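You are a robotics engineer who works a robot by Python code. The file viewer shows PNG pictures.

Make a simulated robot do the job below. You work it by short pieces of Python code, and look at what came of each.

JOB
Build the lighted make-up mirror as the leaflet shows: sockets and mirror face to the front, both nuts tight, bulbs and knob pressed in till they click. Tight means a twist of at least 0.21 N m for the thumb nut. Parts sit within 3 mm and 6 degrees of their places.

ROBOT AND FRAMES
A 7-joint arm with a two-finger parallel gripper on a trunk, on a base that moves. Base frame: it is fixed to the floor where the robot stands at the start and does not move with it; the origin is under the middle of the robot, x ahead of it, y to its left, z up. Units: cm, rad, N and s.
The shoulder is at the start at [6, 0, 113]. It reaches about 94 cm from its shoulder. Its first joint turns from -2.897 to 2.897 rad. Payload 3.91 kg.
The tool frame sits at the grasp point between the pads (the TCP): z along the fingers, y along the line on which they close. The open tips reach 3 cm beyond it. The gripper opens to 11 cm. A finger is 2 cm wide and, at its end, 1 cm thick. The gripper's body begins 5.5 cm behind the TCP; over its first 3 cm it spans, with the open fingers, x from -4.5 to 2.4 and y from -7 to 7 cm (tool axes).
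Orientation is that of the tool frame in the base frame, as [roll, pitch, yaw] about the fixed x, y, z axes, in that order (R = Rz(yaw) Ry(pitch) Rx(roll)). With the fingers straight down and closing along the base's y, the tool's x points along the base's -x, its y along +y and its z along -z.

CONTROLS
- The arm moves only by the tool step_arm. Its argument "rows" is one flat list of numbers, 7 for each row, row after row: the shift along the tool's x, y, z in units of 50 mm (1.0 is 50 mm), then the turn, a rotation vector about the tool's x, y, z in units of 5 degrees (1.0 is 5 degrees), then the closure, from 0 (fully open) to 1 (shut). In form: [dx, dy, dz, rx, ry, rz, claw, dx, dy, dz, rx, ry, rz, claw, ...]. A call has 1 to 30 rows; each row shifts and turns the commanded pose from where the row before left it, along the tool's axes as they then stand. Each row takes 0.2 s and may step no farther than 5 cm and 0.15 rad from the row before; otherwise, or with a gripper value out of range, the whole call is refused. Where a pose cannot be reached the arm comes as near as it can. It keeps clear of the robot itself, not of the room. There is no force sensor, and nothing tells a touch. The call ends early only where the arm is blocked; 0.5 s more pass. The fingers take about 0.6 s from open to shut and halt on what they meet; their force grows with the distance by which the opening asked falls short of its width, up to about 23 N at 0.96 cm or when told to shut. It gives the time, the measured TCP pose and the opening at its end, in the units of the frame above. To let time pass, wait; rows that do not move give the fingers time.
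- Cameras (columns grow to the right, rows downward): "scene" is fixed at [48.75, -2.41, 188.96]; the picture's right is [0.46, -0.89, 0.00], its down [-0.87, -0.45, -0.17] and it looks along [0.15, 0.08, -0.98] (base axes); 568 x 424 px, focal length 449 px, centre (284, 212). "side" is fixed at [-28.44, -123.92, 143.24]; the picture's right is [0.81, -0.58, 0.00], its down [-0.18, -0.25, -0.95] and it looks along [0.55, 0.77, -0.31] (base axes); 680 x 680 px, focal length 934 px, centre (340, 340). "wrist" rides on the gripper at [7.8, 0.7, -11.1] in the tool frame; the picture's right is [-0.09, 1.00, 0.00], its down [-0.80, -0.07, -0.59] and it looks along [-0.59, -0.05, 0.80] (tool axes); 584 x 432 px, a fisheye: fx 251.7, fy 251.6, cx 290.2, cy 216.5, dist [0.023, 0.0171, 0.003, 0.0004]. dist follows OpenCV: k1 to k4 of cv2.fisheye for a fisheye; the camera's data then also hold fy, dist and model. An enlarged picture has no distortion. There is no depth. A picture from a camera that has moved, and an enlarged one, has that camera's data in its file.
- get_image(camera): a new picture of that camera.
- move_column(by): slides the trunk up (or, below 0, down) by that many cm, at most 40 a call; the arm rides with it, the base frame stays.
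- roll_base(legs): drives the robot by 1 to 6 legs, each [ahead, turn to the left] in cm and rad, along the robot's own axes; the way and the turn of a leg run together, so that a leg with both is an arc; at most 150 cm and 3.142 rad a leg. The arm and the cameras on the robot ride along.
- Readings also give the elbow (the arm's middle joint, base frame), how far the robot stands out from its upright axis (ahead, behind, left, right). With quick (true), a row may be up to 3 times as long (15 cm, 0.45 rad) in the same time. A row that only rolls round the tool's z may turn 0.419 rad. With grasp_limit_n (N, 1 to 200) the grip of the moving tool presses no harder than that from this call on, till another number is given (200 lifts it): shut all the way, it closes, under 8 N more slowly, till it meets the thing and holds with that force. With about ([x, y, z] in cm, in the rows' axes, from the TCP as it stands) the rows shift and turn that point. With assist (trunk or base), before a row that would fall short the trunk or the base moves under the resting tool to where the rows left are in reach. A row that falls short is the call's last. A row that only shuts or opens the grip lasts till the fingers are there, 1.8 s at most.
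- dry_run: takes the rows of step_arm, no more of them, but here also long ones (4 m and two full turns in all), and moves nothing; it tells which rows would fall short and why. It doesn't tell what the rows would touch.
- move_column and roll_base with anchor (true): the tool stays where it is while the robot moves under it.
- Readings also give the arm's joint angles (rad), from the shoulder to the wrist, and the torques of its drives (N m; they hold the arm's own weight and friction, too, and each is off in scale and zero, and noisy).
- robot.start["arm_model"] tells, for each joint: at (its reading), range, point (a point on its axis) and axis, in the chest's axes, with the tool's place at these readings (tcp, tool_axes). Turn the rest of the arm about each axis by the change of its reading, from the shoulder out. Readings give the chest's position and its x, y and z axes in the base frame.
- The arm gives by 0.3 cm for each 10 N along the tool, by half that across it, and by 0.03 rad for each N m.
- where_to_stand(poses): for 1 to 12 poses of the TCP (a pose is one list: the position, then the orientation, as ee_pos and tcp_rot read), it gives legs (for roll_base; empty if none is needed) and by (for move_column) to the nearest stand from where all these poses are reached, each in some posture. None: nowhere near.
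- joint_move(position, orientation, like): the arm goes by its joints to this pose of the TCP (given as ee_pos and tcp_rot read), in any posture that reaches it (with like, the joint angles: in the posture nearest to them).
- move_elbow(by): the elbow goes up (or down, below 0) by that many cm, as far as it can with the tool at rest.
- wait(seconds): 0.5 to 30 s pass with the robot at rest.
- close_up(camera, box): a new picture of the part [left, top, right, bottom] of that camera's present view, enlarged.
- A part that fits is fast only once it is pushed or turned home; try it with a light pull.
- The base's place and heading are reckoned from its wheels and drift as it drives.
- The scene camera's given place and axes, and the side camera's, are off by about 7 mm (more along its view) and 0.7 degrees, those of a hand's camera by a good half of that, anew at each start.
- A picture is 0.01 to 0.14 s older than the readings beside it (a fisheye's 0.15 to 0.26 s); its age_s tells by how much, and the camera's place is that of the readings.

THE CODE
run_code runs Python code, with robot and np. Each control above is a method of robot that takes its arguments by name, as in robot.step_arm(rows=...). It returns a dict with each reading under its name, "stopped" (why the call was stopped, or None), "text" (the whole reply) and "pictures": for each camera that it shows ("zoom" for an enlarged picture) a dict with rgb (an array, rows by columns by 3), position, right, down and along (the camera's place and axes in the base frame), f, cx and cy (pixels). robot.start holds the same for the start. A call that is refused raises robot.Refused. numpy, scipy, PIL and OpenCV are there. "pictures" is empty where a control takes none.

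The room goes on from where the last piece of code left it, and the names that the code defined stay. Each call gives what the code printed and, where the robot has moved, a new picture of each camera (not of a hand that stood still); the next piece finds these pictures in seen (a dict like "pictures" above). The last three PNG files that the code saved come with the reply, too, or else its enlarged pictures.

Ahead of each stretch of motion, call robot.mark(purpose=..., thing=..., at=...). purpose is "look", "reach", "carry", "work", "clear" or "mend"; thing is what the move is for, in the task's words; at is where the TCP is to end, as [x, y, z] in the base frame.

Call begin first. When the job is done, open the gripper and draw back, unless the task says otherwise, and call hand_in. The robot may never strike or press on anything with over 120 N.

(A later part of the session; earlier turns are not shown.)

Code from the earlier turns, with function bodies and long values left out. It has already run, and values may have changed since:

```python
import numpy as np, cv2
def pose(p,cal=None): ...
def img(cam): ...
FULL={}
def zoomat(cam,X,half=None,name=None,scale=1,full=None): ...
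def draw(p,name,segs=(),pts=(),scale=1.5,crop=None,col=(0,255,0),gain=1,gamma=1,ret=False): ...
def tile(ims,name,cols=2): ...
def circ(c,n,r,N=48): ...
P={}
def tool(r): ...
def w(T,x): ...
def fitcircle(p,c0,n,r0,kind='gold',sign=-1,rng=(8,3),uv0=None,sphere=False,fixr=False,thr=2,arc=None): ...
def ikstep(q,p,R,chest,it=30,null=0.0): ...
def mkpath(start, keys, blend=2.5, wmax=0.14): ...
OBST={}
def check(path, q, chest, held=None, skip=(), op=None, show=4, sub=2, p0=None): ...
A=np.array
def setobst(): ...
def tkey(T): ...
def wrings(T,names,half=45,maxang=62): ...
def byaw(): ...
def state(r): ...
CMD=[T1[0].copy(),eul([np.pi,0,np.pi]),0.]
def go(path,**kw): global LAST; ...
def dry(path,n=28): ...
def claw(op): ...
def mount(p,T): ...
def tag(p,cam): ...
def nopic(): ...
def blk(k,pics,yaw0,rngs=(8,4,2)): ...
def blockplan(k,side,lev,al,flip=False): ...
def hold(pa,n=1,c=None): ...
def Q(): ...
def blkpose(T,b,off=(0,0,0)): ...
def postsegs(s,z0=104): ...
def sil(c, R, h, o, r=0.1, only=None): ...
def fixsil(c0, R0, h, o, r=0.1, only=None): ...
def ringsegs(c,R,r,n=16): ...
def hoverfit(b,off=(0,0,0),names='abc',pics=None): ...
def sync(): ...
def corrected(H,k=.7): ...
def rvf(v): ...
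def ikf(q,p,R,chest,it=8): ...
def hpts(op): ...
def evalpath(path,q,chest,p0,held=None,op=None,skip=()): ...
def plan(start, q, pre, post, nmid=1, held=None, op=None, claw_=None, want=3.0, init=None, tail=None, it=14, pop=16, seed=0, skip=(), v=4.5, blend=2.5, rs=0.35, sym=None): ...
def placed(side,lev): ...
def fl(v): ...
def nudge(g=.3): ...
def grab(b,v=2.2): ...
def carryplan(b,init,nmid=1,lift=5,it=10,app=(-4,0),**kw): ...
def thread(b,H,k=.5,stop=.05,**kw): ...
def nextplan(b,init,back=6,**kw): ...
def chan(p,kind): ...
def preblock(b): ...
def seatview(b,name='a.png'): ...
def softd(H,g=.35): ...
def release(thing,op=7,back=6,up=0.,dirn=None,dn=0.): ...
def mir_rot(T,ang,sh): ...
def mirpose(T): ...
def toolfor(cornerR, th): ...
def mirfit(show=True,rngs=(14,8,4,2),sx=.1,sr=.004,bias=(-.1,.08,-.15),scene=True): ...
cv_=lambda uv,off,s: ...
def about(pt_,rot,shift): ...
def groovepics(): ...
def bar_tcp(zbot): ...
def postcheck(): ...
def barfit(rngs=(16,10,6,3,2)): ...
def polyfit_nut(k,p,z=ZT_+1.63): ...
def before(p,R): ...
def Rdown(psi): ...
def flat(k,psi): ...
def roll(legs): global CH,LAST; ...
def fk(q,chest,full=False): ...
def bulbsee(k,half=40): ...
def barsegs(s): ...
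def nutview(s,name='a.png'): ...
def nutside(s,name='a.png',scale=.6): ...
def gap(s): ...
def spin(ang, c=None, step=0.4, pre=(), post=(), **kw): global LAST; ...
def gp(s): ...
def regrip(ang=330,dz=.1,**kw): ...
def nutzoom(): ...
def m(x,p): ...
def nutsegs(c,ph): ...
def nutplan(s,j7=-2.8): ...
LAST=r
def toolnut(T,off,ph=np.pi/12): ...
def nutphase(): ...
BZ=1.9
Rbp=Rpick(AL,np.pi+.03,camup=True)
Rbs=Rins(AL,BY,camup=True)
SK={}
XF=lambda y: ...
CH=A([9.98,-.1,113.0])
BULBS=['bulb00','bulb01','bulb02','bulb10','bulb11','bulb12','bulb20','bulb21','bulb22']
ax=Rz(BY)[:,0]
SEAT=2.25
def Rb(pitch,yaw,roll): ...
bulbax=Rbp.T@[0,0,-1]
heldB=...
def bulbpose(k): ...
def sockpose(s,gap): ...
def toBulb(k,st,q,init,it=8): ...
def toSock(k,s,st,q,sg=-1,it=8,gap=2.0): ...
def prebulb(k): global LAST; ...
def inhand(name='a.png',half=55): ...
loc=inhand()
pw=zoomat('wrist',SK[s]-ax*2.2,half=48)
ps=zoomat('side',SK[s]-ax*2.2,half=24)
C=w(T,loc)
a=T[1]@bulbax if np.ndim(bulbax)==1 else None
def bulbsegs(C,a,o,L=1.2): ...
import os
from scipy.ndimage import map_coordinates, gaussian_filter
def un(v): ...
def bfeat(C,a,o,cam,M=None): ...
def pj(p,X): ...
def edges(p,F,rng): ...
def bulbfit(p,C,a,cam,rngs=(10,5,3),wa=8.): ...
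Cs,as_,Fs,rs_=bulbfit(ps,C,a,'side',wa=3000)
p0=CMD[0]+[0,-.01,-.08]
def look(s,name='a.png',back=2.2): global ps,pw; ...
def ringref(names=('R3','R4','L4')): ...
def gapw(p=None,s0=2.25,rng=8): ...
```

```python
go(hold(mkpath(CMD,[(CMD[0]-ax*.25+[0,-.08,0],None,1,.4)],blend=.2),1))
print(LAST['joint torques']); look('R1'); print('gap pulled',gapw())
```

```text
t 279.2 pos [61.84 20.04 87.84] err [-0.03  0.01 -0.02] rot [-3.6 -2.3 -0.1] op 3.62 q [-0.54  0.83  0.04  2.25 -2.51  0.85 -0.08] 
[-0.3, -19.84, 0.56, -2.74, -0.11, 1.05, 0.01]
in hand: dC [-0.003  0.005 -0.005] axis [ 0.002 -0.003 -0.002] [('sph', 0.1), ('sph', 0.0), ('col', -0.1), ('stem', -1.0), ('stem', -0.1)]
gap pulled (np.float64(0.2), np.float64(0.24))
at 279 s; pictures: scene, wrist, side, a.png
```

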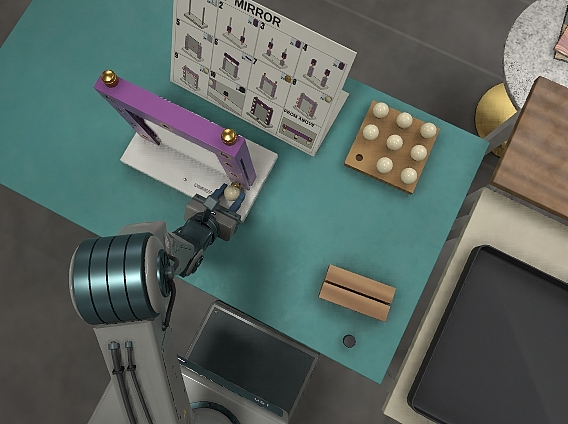

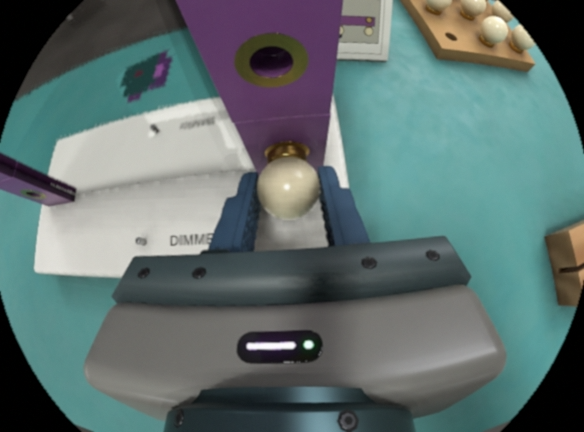

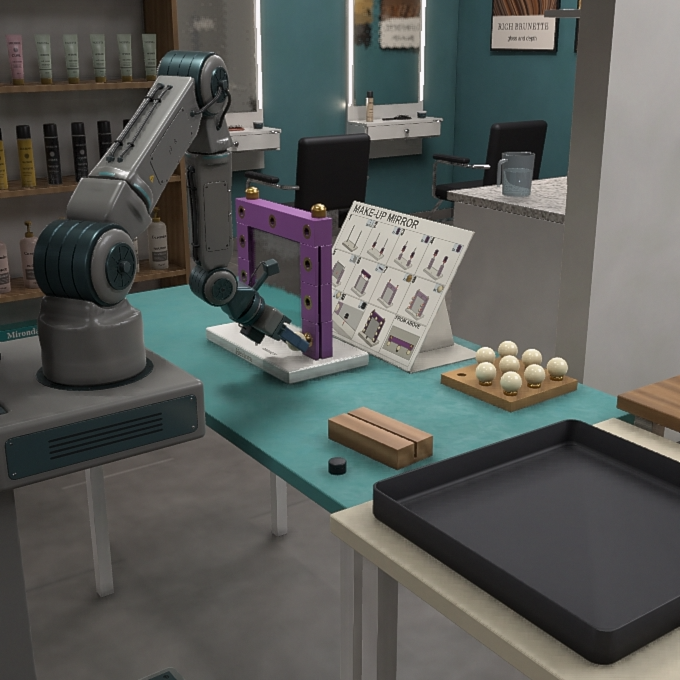

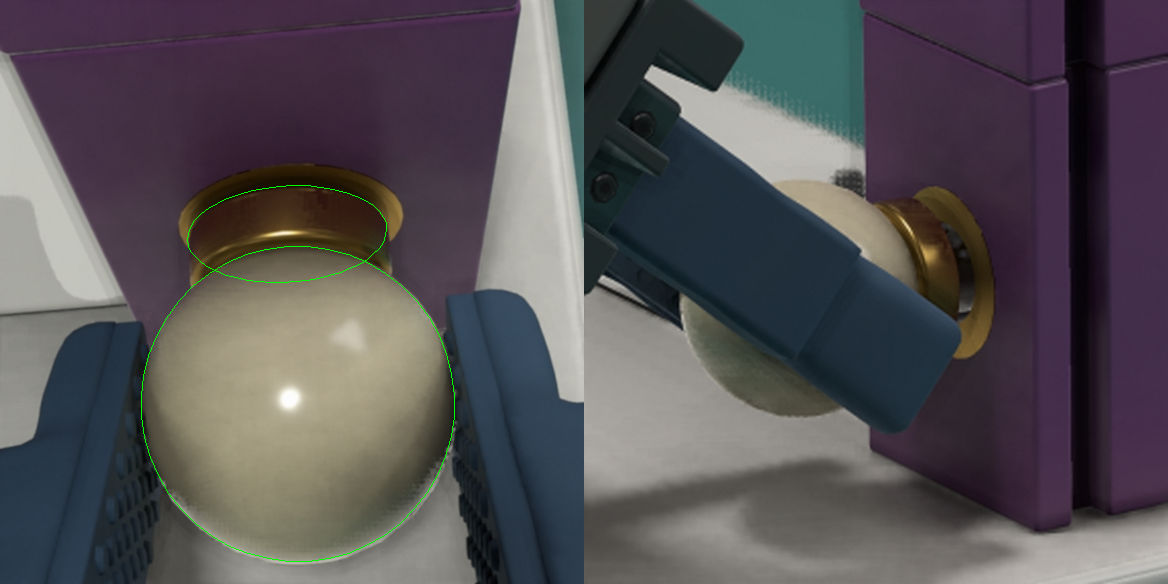

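```python
import glob,re
src='\n'.join(open(f).read() for f in sorted(glob.glob('lib*.py')))
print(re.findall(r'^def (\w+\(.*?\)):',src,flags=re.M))
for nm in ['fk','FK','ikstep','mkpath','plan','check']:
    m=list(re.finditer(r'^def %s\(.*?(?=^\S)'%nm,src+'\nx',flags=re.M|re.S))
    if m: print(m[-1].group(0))
look('R1'); print(gapw())
```

```text
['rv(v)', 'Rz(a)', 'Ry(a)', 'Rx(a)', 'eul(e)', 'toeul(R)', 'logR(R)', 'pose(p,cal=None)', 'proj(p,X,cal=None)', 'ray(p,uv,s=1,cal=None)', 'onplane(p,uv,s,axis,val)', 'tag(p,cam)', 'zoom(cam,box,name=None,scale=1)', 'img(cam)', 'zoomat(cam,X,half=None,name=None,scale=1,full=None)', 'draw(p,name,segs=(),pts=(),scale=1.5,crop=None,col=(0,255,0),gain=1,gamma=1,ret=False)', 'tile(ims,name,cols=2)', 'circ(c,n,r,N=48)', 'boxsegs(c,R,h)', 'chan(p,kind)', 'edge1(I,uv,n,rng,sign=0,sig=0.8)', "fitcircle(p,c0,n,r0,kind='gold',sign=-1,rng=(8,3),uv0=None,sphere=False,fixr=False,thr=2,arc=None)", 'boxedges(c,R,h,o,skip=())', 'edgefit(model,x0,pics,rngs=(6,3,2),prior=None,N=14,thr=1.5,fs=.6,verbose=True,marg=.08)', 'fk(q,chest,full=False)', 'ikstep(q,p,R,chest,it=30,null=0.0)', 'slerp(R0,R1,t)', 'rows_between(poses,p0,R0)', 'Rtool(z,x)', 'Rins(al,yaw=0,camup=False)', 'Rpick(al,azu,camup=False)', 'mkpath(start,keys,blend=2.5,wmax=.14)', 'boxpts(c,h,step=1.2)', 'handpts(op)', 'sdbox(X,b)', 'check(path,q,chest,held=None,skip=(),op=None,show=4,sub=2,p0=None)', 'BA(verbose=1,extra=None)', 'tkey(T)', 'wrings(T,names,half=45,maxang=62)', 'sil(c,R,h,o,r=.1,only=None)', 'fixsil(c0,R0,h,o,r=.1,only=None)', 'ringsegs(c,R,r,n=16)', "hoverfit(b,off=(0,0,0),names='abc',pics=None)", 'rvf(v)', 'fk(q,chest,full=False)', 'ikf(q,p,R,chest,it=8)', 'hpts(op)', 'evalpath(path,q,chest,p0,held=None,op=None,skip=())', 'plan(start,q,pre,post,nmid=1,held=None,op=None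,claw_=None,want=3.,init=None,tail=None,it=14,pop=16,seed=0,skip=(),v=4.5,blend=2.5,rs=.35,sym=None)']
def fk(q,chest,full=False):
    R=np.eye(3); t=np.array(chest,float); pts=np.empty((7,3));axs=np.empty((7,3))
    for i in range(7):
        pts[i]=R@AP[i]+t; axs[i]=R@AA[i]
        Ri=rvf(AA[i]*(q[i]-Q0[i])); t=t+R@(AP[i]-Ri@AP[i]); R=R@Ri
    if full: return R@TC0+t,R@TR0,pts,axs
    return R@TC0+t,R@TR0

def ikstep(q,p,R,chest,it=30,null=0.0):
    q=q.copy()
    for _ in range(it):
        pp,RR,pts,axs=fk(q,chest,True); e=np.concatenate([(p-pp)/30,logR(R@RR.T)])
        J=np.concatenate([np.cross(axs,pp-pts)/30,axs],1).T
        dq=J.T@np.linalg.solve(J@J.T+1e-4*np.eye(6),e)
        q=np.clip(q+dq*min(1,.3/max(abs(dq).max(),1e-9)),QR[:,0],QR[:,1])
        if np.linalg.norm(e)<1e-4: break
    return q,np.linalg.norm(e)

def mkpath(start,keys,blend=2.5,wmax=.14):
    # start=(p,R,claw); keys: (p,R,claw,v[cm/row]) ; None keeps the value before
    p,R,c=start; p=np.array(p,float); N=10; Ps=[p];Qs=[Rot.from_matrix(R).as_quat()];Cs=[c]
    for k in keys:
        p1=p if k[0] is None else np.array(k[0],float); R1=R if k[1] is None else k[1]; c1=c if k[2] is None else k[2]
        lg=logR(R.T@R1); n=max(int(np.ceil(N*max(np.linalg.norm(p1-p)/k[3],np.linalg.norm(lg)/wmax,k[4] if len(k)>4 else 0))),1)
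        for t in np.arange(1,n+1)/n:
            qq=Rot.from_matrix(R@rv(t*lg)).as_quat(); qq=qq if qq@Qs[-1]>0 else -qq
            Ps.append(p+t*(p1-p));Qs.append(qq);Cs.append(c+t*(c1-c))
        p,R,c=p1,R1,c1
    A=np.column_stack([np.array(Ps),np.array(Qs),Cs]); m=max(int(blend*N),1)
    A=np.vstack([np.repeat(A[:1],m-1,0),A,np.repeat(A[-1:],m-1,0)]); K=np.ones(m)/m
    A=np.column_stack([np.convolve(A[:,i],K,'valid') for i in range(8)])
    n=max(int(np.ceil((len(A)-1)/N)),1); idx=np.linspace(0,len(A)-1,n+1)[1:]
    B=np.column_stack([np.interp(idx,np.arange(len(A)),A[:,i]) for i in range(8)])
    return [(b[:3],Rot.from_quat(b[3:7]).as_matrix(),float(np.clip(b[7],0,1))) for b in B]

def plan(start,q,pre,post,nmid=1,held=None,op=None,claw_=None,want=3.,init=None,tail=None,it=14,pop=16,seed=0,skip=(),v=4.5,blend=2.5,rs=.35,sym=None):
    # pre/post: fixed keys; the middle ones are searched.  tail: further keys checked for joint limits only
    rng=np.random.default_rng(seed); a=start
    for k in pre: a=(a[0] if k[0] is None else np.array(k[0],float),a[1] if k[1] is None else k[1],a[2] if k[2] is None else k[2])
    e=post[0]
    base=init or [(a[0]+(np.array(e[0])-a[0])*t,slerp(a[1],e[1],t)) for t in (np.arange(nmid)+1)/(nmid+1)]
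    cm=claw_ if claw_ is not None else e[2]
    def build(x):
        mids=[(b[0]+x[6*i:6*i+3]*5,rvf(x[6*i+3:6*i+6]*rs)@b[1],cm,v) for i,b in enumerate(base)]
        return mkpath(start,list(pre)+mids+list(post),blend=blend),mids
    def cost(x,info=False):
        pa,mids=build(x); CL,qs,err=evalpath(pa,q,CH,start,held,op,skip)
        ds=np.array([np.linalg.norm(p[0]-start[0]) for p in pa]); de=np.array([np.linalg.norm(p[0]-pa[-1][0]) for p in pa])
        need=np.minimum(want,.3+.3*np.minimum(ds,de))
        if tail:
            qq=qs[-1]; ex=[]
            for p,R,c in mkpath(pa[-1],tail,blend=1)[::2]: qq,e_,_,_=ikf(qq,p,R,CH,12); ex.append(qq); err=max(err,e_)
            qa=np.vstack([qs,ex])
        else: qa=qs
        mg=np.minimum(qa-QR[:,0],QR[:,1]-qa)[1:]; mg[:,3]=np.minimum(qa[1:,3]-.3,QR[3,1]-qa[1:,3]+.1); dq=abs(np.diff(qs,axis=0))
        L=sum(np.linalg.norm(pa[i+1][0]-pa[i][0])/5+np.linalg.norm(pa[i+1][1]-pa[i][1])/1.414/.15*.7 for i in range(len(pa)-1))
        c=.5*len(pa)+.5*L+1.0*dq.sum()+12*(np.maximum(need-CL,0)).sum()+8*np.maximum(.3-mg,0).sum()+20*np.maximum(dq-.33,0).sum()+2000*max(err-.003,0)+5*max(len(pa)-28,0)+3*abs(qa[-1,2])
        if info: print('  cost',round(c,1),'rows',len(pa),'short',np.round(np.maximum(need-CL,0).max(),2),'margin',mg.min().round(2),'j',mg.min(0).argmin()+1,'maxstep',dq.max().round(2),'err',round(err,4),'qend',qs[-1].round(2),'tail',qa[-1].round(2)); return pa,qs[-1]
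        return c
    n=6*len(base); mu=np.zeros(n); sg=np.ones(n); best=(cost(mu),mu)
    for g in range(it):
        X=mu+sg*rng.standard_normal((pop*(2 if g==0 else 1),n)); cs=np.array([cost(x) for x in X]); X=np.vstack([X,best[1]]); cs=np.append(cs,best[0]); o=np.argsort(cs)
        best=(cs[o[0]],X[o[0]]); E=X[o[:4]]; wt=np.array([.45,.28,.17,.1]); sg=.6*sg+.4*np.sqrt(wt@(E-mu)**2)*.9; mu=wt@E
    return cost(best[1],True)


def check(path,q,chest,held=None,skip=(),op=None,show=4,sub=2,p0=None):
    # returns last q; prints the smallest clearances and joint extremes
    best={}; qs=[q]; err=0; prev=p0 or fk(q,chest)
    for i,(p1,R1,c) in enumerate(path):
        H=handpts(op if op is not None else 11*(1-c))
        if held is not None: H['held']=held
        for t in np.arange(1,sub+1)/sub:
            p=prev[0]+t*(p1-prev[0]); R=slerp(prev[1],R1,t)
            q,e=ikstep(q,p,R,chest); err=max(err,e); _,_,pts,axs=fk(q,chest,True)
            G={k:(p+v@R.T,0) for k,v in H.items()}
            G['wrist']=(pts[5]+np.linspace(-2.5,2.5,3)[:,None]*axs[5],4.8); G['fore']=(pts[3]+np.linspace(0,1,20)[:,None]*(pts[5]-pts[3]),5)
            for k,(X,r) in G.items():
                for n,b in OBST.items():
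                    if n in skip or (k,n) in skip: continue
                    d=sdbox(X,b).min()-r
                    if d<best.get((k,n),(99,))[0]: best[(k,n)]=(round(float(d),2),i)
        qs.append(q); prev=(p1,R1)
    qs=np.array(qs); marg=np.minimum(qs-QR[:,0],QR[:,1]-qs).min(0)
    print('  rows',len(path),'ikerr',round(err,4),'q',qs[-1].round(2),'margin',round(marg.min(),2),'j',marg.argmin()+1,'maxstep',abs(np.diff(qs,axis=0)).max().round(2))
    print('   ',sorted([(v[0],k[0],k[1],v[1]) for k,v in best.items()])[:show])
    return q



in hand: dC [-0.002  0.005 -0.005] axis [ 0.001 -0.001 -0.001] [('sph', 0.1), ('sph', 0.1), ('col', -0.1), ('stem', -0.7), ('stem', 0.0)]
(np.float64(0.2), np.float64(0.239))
at 279 s; pictures: a.png
```

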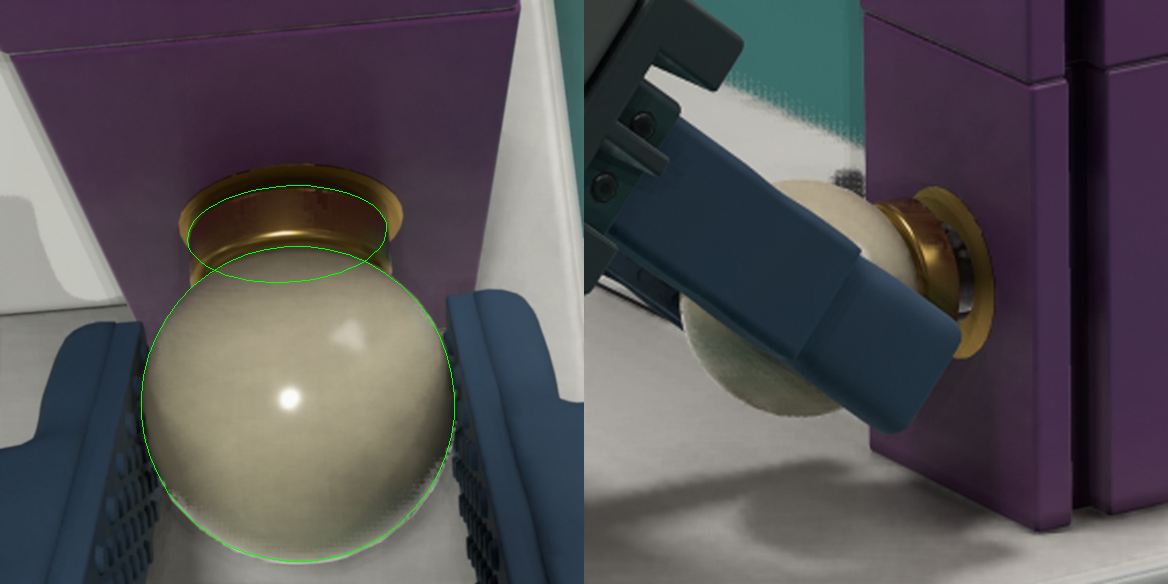

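```python
def force(tq,tq0,q=None,at=None):
    q=Q() if q is None else q; p,R,pts,axs=fk(q,CH,True); X=p+R[:,2]*BZ if at is None else p+R@A(at)
    J=np.cross(axs,X-pts)/100; d=A(tq)-A(tq0); W=1/A([.4,.6,.4,.4,.12,.15,.05])
    F=np.linalg.lstsq(J*W[:,None],d*W,rcond=None)[0]; return F.round(1),(d-J@F).round(2)
tq0=(A([0.04,-20.28,0.06,-2.91,-0.13,1.3,0.04])+A([-0.3,-19.84,0.56,-2.74,-0.11,1.05,0.01]))/2
print(force([0.7,-23.1,-1.07,-7.28,-0.66,2.7,-0.05],tq0)); print(force([-2.25,-19.44,1.41,-1.5,-0.25,0.98,-0.08],tq0))
print(LAST['text'])
```

```text
(array([9.2, 2.2, 1.4]), array([ 0.01,  0.02, -0.18,  0.16, -0.08,  0.02, -0.08]))
(array([-4.8,  1. ,  2.2]), array([-0.67,  0.79, -0.41,  0.06,  0.02,  0.14, -0.11]))
clock: 279.2
ee_pos: [61.84, 20.04, 87.84]
tcp_rot: [3.136, -0.875, -0.002]
opening: 3.62
joint angles: [-0.538, 0.834, 0.045, 2.253, -2.506, 0.848, -0.08]
joint torques: [-0.3, -19.84, 0.56, -2.74, -0.11, 1.05, 0.01]
elbow: [41.9, 16.41, 135.88]
joints allow a turn about the tool's z of: [4.538, -3.665]
trunk travel left (down, up): [-57.5, 3.5]
robot x, y, heading: [10.01, -0.41, 0.012]
stands out: [55.1, 25.0, 25.8, 25.8]
chest position: [9.99, -0.15, 113.09]
chest axes: [[0.9999, 0.0108, 0.0002], [-0.0108, 0.9999, -0.0001], [-0.0002, 0.0001, 1.0]]
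at 279 s; pictures: none, as the robot has not moved
```

```python
robot.mark(purpose='mend',thing='first bulb',at=fl(CMD[0]+ax*.55))
p0=CMD[0]+[0,.02,-.03]
go(hold(mkpath(CMD,[(p0-ax*1.0,None,1,.6),(p0,None,1,.5)],blend=.2),1))
def gapnow():
    FULL['wrist']=img('wrist'); T=tool(LAST); return gapw(zoomat('wrist',w(T,[0,0,BZ])+ax*1.5,half=55))
print('gap',gapnow(),force(LAST['joint torques'],tq0)[0])
for i in range(9):
    go(hold([(CMD[0]+ax*.12,CMD[1],1)],1)); g=gapnow(); F=force(LAST['joint torques'],tq0)[0]; print('   step',round(.12*(i+1),2),'gap',g,'F',F)
    if F[0]>13: break
print(ringref()); look('R1')
```

```text
t 280.4 pos [61.91 20.05 87.76] err [ 0.04  0.   -0.07] rot [-1.  -2.3  4. ] op 3.62 q [-0.54  0.83  0.05  2.26 -2.51  0.85 -0.08] 
gap (np.float64(0.67), np.float64(0.208)) [ 0.3 -0.2 -2.2]
t 280.8 pos [61.98 20.04 87.79] err [-0.01 -0.   -0.04] rot [-1.  -2.3  2. ] op 3.62 q [-0.54  0.83  0.05  2.25 -2.51  0.85 -0.08] 
   step 0.12 gap (np.float64(0.47), np.float64(0.235)) F [-0.2 -0.3 -1.8]
t 281.4 pos [62.17 20.02 87.89] err [ 0.06 -0.02  0.06] rot [-2.3  0.7  1.4] op 3.62 q [-0.53  0.83  0.04  2.25 -2.51  0.84 -0.09] 
   step 0.24 gap (np.float64(0.37), np.float64(0.2)) F [ 0.4 -0.2 -0.5]
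t 281.8 pos [62.25 19.99 87.84] err [ 0.02 -0.05  0.01] rot [-3.6 -0.3  2.9] op 3.62 q [-0.53  0.83  0.04  2.25 -2.51  0.84 -0.09] 
   step 0.36 gap (np.float64(0.22), np.float64(0.245)) F [-0.3 -0.4  0.1]
t 282.3 pos [62.23 19.99 87.85] err [-0.12 -0.05  0.02] rot [-3.6 -0.3  2.9] op 3.62 q [-0.53  0.83  0.04  2.25 -2.51  0.84 -0.09] 
   step 0.48 gap (np.float64(0.11), np.float64(0.26)) F [ 0.2 -0.4 -1. ]
t 282.8 pos [62.33 19.99 87.86] err [-0.14 -0.05  0.03] rot [-2.3 -1.3  1.4] op 3.62 q [-0.53  0.84  0.04  2.24 -2.51  0.84 -0.09] 
   step 0.6 gap (np.float64(0.07), np.float64(0.266)) F [ 2.2 -0.8 -0.8]
t 283.3 pos [62.33 19.99 87.86] err [-0.26 -0.05  0.03] rot [-2.3 -1.3  1.4] op 3.62 q [-0.53  0.84  0.04  2.24 -2.51  0.84 -0.09] 
   step 0.72 gap (np.float64(0.02), np.float64(0.268)) F [ 3.2 -0.8  1.6]
t 283.8 pos [62.33 19.99 87.87] err [-0.38 -0.05  0.04] rot [-2.9  5.7 -0.3] op 3.62 q [-0.53  0.84  0.04  2.24 -2.51  0.83 -0.09] 
   step 0.84 gap (np.float64(0.02), np.float64(0.268)) F [ 9.3 -0.2  0.1]
t 284.3 pos [62.34 19.99 87.87] err [-0.49 -0.05  0.04] rot [-4.2  6.7 -3.9] op 3.62 q [-0.53  0.84  0.04  2.24 -2.51  0.83 -0.09] 
   step 0.96 gap (np.float64(0.02), np.float64(0.265)) F [9.7 0.4 1.7]
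t 284.8 pos [62.34 19.99 87.87] err [-0.61 -0.05  0.04] rot [-2.9  7.7  0.7] op 3.62 q [-0.53  0.83  0.04  2.24 -2.51  0.83 -0.09] 
   step 1.08 gap (np.float64(0.02), np.float64(0.264)) F [12.3 -0.2  1.4]
{'R3': (array([-0.  , -0.05,  0.03]), np.float64(1.43), 72), 'R4': (array([-0.  , -0.  ,  0.02]), np.float64(1.4), 72), 'L4': (array([-0.  , -0.01,  0.02]), np.float64(1.4), 72)}
in hand: dC [-0.005  0.005  0.001] axis [ 0.009 -0.002 -0.008] [('sph', 0.0), ('sph', 0.1), ('col', -0.2), ('stem', -1.2), ('stem', 1.1)]
at 285 s; pictures: scene, wrist, side, a.png
```

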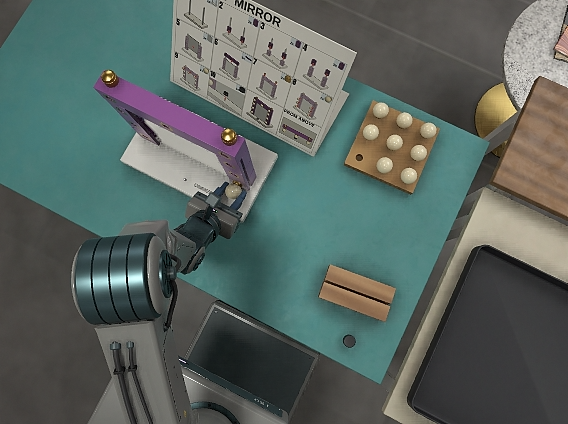

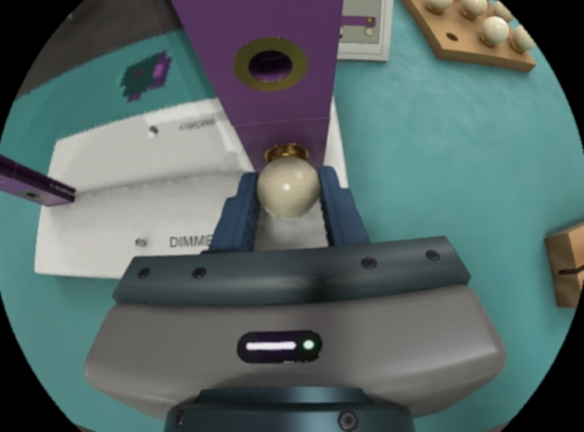

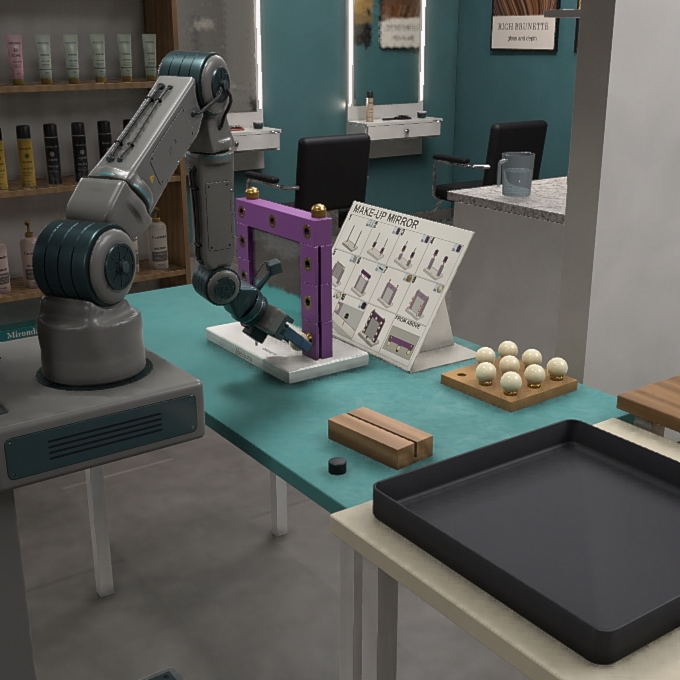

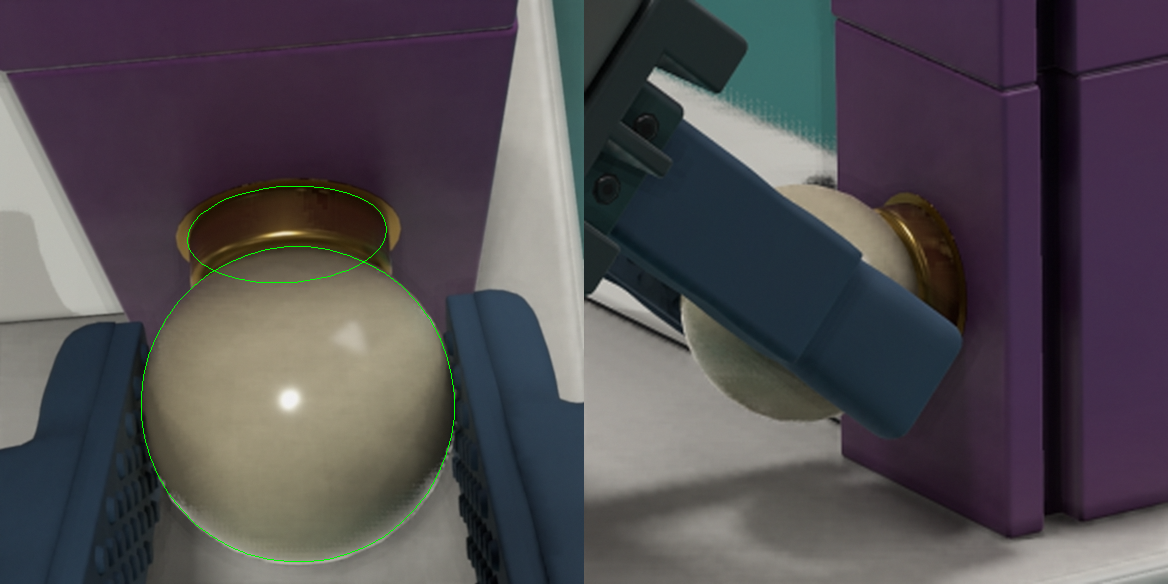

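```python
robot.mark(purpose='work',thing='first bulb',at=fl(tool(LAST)[0]))
go(hold(mkpath(CMD,[(CMD[0]-ax*.78,None,1,.4)],blend=.2),2))
print('gap',gapnow(),force(LAST['joint torques'],tq0)); look('R1')
```

```text
t 285.9 pos [62.33 19.99 87.85] err [ 0.16 -0.05  0.02] rot [-1.7 -0.3  0.2] op 3.62 q [-0.55  0.83  0.03  2.24 -2.51  0.83 -0.08] 
gap (np.float64(0.02), np.float64(0.268)) (array([-2.5, -2.2,  1.1]), array([-0.45,  0.52, -0.33,  0.08, -0.  ,  0.09, -0.08]))
in hand: dC [-0.009  0.004  0.005] axis [ 0.008 -0.001 -0.007] [('sph', 0.1), ('sph', 0.0), ('col', -0.2), ('stem', 0.8), ('stem', -1.8)]
at 286 s; pictures: scene, wrist, side, a.png
```

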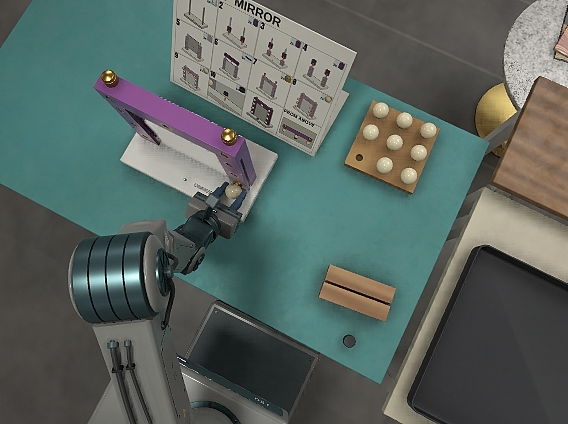

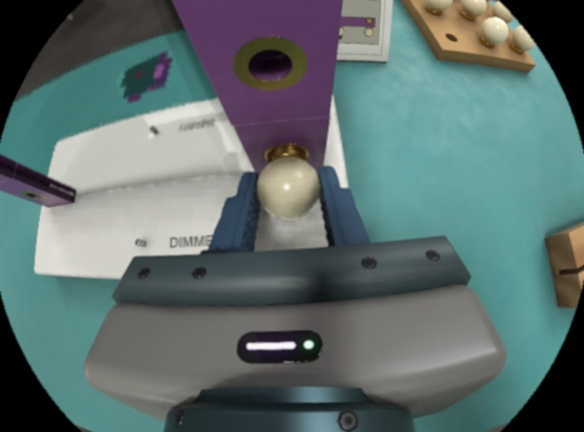

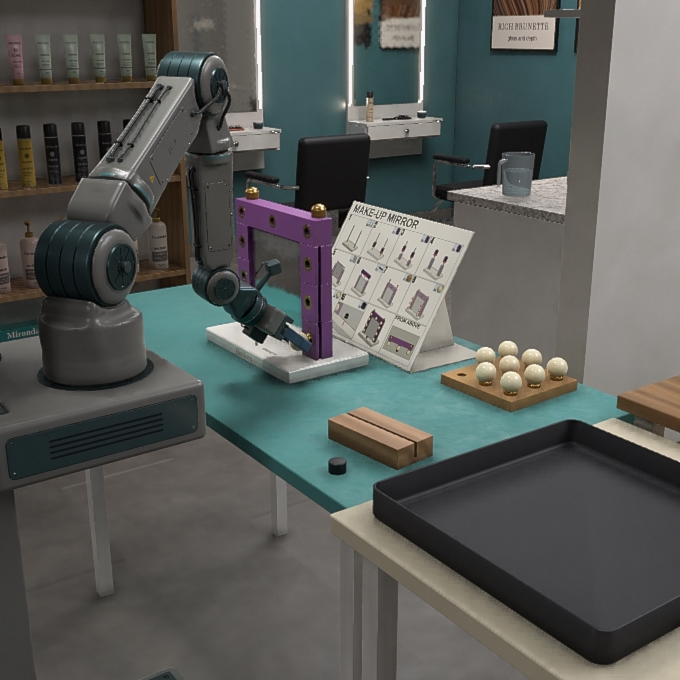

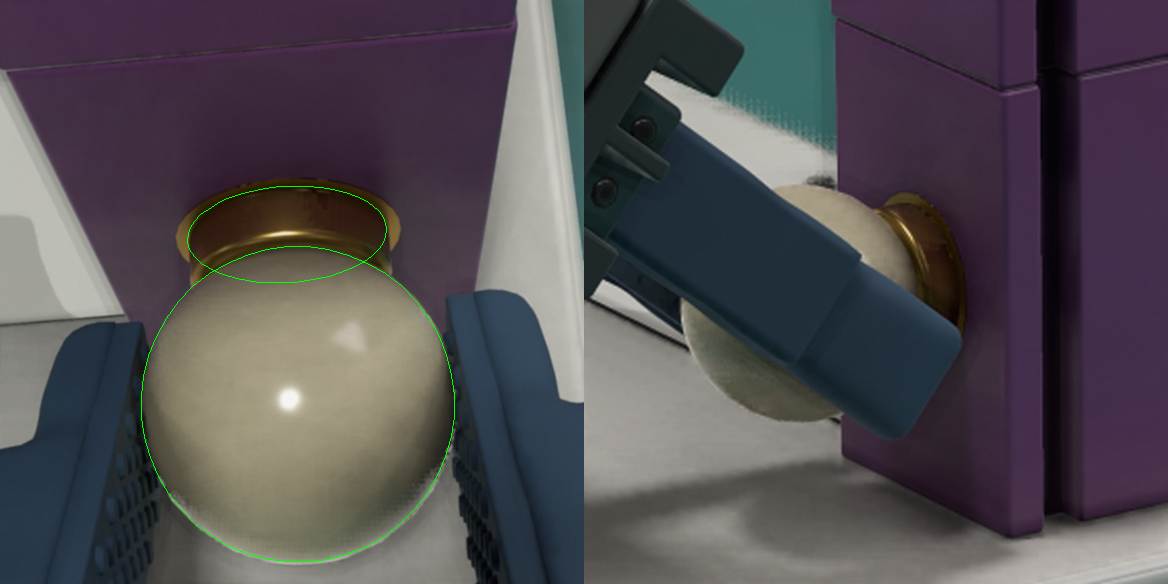

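```python
go(hold([(CMD[0]-ax*.08+[0,.03,-.02],CMD[1],1)],2))
print('gap',gapnow(),force(LAST['joint torques'],tq0)); nopic()
```

```text
t 286.6 pos [62.33 20.01 87.84] err [ 0.24 -0.06  0.03] rot [-1.7 -0.3 -3.8] op 3.62 q [-0.55  0.83  0.03  2.24 -2.51  0.84 -0.08] 
gap (np.float64(0.03), np.float64(0.271)) (array([-3.8, -0.1,  1.3]), array([-0.07,  0.19, -0.51,  0.42, -0.19,  0.06, -0.09]))
at 287 s; pictures: scene, wrist, side, z.png
```

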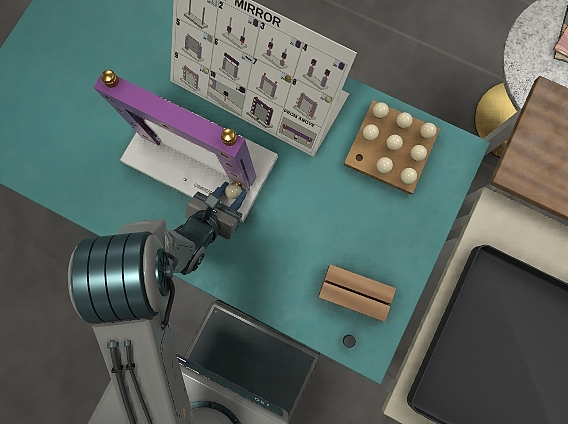

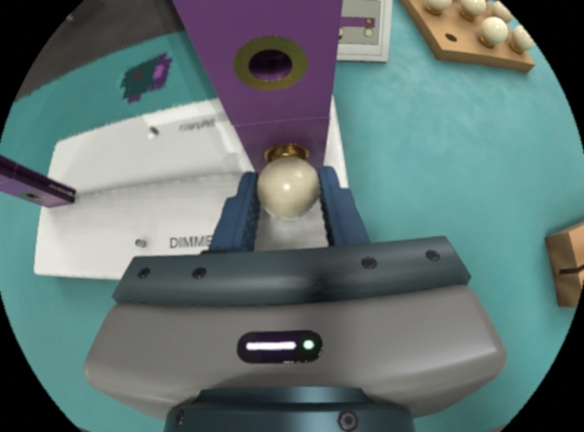

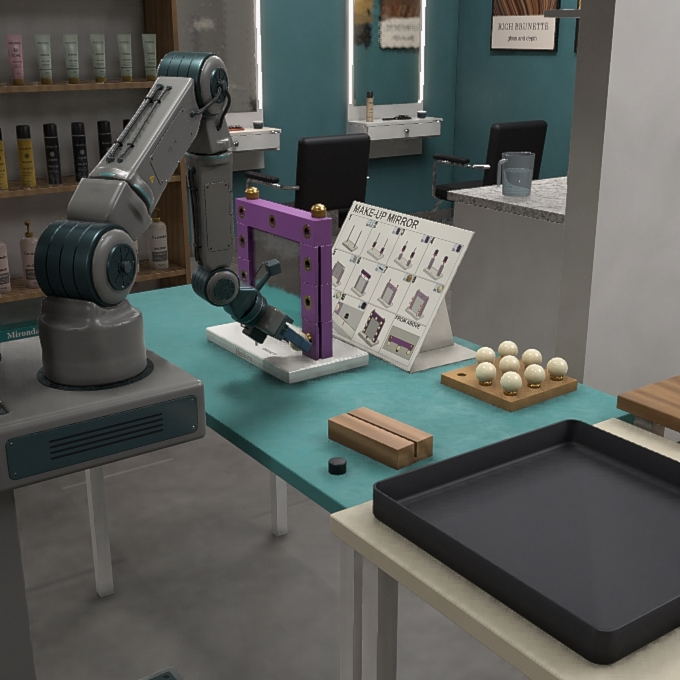

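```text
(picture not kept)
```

```python
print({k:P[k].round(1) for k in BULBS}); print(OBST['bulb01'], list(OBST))
import time
def placed(s):
    b=OBST[[k for k in OBST if k.startswith('bulb') and k!='bulbs'][0]] if 0 else None
    OBST['in'+s]=mkbox(SK[s]-ax*SEAT,[1.8,1.7,1.7])
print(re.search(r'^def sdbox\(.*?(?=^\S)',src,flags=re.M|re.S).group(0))
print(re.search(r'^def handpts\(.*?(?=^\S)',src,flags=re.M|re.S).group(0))
```

```text
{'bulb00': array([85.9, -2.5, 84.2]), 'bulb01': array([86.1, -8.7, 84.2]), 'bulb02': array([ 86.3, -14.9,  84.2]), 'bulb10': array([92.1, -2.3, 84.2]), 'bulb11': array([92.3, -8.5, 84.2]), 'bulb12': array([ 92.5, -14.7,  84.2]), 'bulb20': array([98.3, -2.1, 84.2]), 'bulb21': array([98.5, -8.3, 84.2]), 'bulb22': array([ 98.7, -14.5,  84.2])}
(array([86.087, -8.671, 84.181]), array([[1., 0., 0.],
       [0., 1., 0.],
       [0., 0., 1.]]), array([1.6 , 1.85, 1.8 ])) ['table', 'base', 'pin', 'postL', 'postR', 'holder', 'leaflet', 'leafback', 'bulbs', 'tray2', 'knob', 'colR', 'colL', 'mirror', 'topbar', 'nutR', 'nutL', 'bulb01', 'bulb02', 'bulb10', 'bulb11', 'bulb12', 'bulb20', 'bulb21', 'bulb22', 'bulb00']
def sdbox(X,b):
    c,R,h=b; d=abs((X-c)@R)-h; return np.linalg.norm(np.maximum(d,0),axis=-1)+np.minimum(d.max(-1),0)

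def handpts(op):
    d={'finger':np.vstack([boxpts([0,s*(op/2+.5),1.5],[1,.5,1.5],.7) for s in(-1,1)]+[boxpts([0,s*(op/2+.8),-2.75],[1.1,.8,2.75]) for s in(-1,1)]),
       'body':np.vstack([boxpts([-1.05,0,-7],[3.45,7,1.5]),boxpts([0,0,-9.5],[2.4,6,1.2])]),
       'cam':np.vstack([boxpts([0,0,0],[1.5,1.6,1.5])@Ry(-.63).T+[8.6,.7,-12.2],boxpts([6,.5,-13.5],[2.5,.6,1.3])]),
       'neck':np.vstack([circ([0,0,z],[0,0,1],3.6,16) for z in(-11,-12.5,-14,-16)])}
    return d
at 287 s; pictures: none, as the robot has not moved
```

```python
def placed(s,k):
    OBST.pop(k,None); OBST['in'+s]=(SK[s]-ax*SEAT,np.eye(3),A([1.8,1.7,1.7]))
def leavepath(ease=.27):
    p=CMD[0]+ax*ease; pa=[(p,CMD[1].copy(),1),(p,CMD[1].copy(),claw(5.2))]
    return pa+mkpath(pa[-1],[(p-ax*4+[0,0,1.5],None,None,3)],blend=1.2)
def planback(k,s,sg=-1,it=8,init=None):
    lv=leavepath(); st=lv[-1]; q=ikstep(Q(),st[0],st[1],CH)[0]; pp=bulbpose(k)
    init=init or [(A([56,st[0][1]-8 if s[0]=='R' else st[0][1]-14,max(st[0][2]+3,96)]),Rb(43,0,sg*135)),(A([min(pp[0]-13,72),pp[1]+3,98]),Rb(48,0,sg*55))]
    pa,qe=plan(st,q,[],[(pp+[-2.5,0,6],Rbp,claw(5),3.5)],tail=[(pp,None,None,3)],init=init,it=it)
    check(pa,q,CH,p0=st[:2]); return lv,pa,qe
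placed('R1','bulb00'); t0=time.time()
lv,pa,qe=planback('bulb01','R1'); print(time.time()-t0); print(np.round([p for p,R,c in pa],1)[::2])
```

```text
cost 38.1 rows 27 short 0.0 margin 0.31 j 4 maxstep 0.13 err 0.0015 qend [ 0.1   0.88 -0.11  1.68 -1.02 -0.22  0.92] tail [ 0.07  1.02 -0.15  1.57 -0.96 -0.25  0.9 ]
  rows 27 ikerr 0.0001 q [ 0.1   0.88 -0.11  1.68 -1.02 -0.22  0.92] margin 0.21 j 4 maxstep 0.13
    [(0.92, 'finger', 'inR1', 1), (2.93, 'finger', 'bulb01', 26), (3.03, 'finger', 'bulb02', 26), (3.71, 'finger', 'base', 0)]
38.254708766937256
[[ 58.3  19.9  89.4]
 [ 57.5  18.6  90.4]
 [ 56.5  16.9  91.5]
 [ 55.5  15.1  92.7]
 [ 54.5  13.4  93.8]
 [ 53.7  11.6  95. ]
 [ 55.6   8.2  96.7]
 [ 59.    3.8  98.5]
 [ 62.5  -0.4 100.2]
 [ 66.6  -3.1  99.5]
 [ 71.3  -4.7  97.2]
 [ 75.9  -6.4  94.9]
 [ 80.4  -8.   92.6]
 [ 82.4  -8.7  91.6]]
at 287 s; pictures: none, as the robot has not moved
```

```python
ORD=['first','second','third','fourth','fifth','sixth','seventh','eighth','ninth']
def doback(i,k,lv,pa):
    robot.mark(purpose='clear',thing=ORD[i-1]+' bulb',at=fl(lv[-1][0])); go(lv)
    robot.mark(purpose='reach',thing=ORD[i]+' bulb',at=fl(bulbpose(k))); go(hold(pa,1))
    return prebulb(k)
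pp=doback(1,'bulb01',lv,pa); print(pp, bulbpose('bulb01'))
p=zoomat('side',SK['R1']-ax*2,half=24); draw(p,'b.png',segs=[circ(SK['R1']-ax*SEAT,SK['R1']-ax*SEAT-pose(p)[0],1.905)],scale=.8)
```

```text
t 288.2 pos [58.15 19.96 89.46] err [-0.21 -0.14  0.15] rot [-3.  -4.3  5.7] op 5.22 q [-0.58  0.77  0.06  2.36 -2.47  0.9  -0.05] 
t 294.1 pos [82.46 -8.58 91.67] err [0.09 0.13 0.03] rot [-2.  -0.9  4.9] op 5.04 q [ 0.12  0.87 -0.08  1.69 -1.   -0.2   0.87] 
bulb01 n 72 r 1.897 by size [0.151 0.096 0.076] reading err [0.094 0.128 0.034]
[84.923 -8.74  85.678] [84.866 -8.708 85.636]
at 294 s; pictures: scene, wrist, side, a.png, b.png
```

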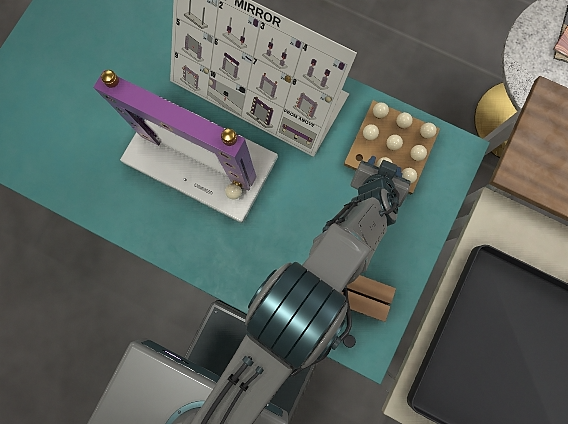

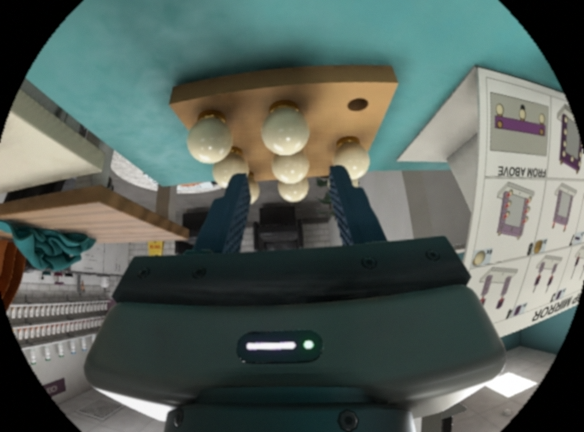

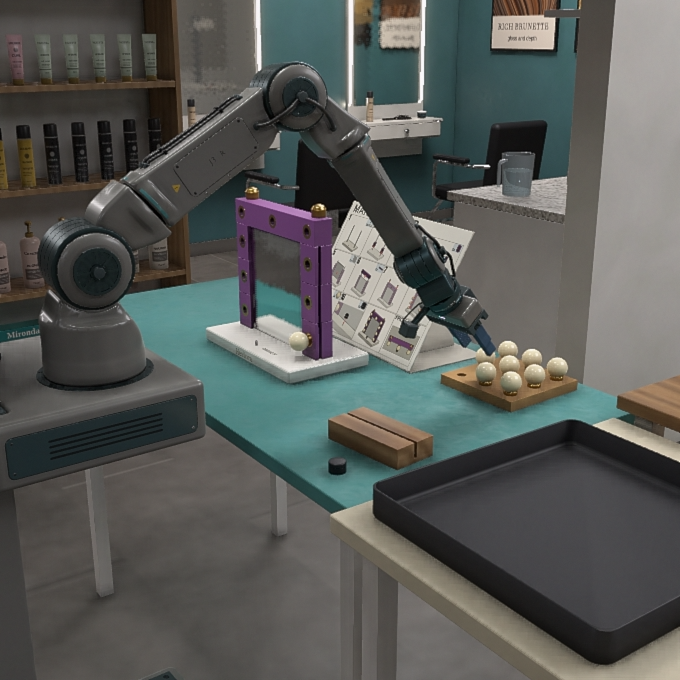

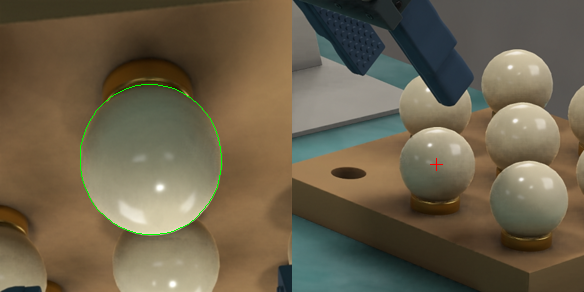

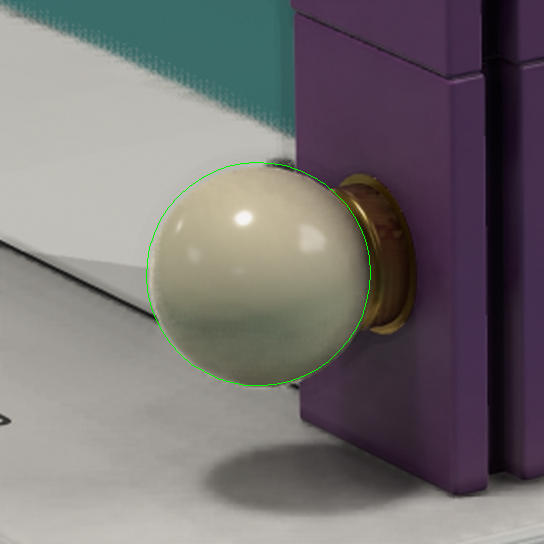

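```python
OFS=A([.1,-.05,-.06])
def plancarry(k,s,pp,sg=-1,it=8,gap=2.2,init=None):
    q=Q()
    for p,R,c in mkpath(CMD,[(pp,None,None,1)],blend=1): q=ikstep(q,p,R,CH)[0]
    st=(pp,Rbp,1); OBST.pop(k,None); hv=sockpose(s,gap)
    init=init or [(A([min(pp[0]-13,72),pp[1]+3,98]),Rb(48,0,sg*55)),(A([55,hv[1]-(8 if s[0]=='R' else 14),max(hv[2]+3,96)]),Rb(43,0,sg*135))]
    pa,qe=plan(st,q,[(pp+[0,0,4.5],None,1,2)],[(hv-ax*2+[0,0,.3],Rbs,1,3.5),(hv,None,1,1.6)],held=heldB,op=3.8,tail=[(sockpose(s,0),None,1,2)],init=init,it=it,blend=2)
    check(pa,q,CH,held=heldB,op=3.8,p0=st[:2],show=5); return pa,qe
pc_,qe=plancarry('bulb01','L1',pp); print(np.round([p for p,R,c in pc_],1)[::2])
```

```text
cost 76.7 rows 29 short 1.39 margin 0.37 j 4 maxstep 0.11 err 0.0019 qend [-0.9   1.    0.13  1.66 -1.73  0.79 -0.66] tail [-0.88  1.02  0.12  1.61 -1.72  0.77 -0.7 ]
  rows 29 ikerr 0.0 q [-0.9   1.    0.13  1.66 -1.73  0.79 -0.66] margin 0.27 j 4 maxstep 0.11
    [(-0.93, 'held', 'bulbs', 0), (0.78, 'finger', 'bulb02', 0), (0.87, 'held', 'colL', 28), (0.95, 'held', 'table', 0), (1.05, 'finger', 'bulbs', 0)]
[[ 84.9  -8.7  86.2]
 [ 84.6  -8.5  89.5]
 [ 80.2  -5.3  91.9]
 [ 74.6  -1.3  94. ]
 [ 69.1   2.6  96.1]
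 [ 63.5   6.6  98.1]
 [ 58.8  11.5  99.7]
 [ 56.   18.4 100. ]
 [ 53.1  25.3 100.4]
 [ 50.6  32.  100.5]
 [ 51.8  36.   97.9]
 [ 54.1  39.2  94.5]
 [ 56.4  42.4  91.1]
 [ 58.9  44.9  88.4]
 [ 60.4  45.1  87.9]]
at 294 s; pictures: none, as the robot has not moved
```

```python
def grab(pp):
    global loc
    go(hold(mkpath(CMD,[(pp+[0,0,3.5],Rbp,None,2.2),(pp,None,None,2)],blend=1.5),1,1)); loc=inhand('z.png')
    assert 3.45<LAST['opening']<3.8 and np.linalg.norm(loc-[0,0,BZ])<.45
def carry(i,pa):
    global loc
    d=OFS-Rbs@(loc-[0,0,BZ]); n=len(pa); pa=[(p+d*min(1,max(0,(j-8)/10)),R,1) for j,(p,R,c) in enumerate(pa)]
    robot.mark(purpose='carry',thing=ORD[i]+' bulb',at=fl(pa[-1][0]+ax*2.2)); go(hold(pa,1))
def aim(s):
    global pw,ps,loc,tq0
    loc=inhand('z.png'); T=tool(LAST); C=w(T,loc); a=T[1]@bulbax; tq0=A(LAST['joint torques'])
    pw=zoomat('wrist',SK[s]-ax*2.2,half=50); ps=zoomat('side',SK[s]-ax*2.2,half=24)
    fw=fitcircle(pw,SK[s],ax,1.38,kind='rgb',sign=0,rng=(22,8,3),thr=1.5); fs=fitcircle(ps,SK[s],ax,1.4,kind='rgb',sign=0,rng=(12,6,3),thr=1.2)
    print('ring wrist',fw['c']-SK[s],round(fw['r'],3),fw['n'],'side',fs['c']-SK[s],round(fs['r'],3),fs['n'])
    Cw,aw,Fw,rw=bulbfit(pw,C,a,'wrist'); Cs,as_,Fs,rs_=bulbfit(ps,C,a,'side',wa=3000)
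    print('wrist dC',Cw-C,'axis',aw-ax,rw); print('side dC',Cs-C,rs_)
    tw=Cw+aw*3.3; ts=Cs+a*3.3; L=SK[s][0]-tw[0]
    dy=fw['c'][1]-(tw+ax*L)[1]; dz=fs['c'][2]-ts[2]; gap=(SK[s]-C)@ax-SEAT
    # wrist check: offset across its ray
    v=un(fw['c']-pose(pw)[0]); gw=fw['c'][0]+(fw['c'][2]-(tw[2]+dz))*v[0]/-v[2]-SEAT-(tw[0]-3.3)
    print('dy %.2f dz %.2f (by reading %.2f) gap %.2f (wrist %.2f)'%(dy,dz,SK[s][2]-(C+a*3.3)[2],gap,gw))
    tile([draw(pw,None,segs=[X for t,X in Fw]+[circ(fw['c'],ax,fw['r'])],ret=True,scale=1),draw(ps,None,segs=[X for t,X in Fs]+[circ(fs['c'],ax,fs['r'])],ret=True,scale=.86)],'a.png')
    if os.path.exists('z.png'): os.remove('z.png')
    return dy,dz,gap,gw
grab(pp); carry(1,pc_); am=aim('L1')
```

```text
t 296.4 pos [84.99 -8.7  85.77] err [0.07 0.04 0.09] rot [-2.7 -1.   7.3] op 3.63 q [ 0.09  1.04 -0.12  1.54 -0.95 -0.23  0.86] 
inhand n 72 r 1.912 loc [ 0.093 -0.002  1.89 ] raw [ 0.066 -0.005  1.938]
t 302.7 pos [60.45 44.92 88.06] err [ 0.01 -0.13  0.26] rot [3.6 2.6 3.5] op 3.63 q [-0.9   1.    0.12  1.67 -1.73  0.79 -0.65] 
inhand n 72 r 1.908 loc [0.095 0.003 1.928] raw [0.083 0.002 1.949]
ring wrist [-0.    -0.032  0.116] 1.119 36 side [ 0.     0.007 -0.044] 1.398 72
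wrist dC [-0.037  0.008  0.036] axis [-0.    -0.009 -0.017] [('sph', -1.6), ('sph', 0.1), ('col', 0.2), ('stem', 1.6), ('stem', -0.6)]
side dC [-0.181  0.099 -0.019] [('sph', -1.7), ('sph', -0.7), ('stem', 0.7), ('stem', -1.3), ('col', -0.0)]
dy 0.16 dz -0.19 (by reading -0.16) gap 2.06 (wrist 2.20)
at 303 s; pictures: scene, wrist, side, a.png
```

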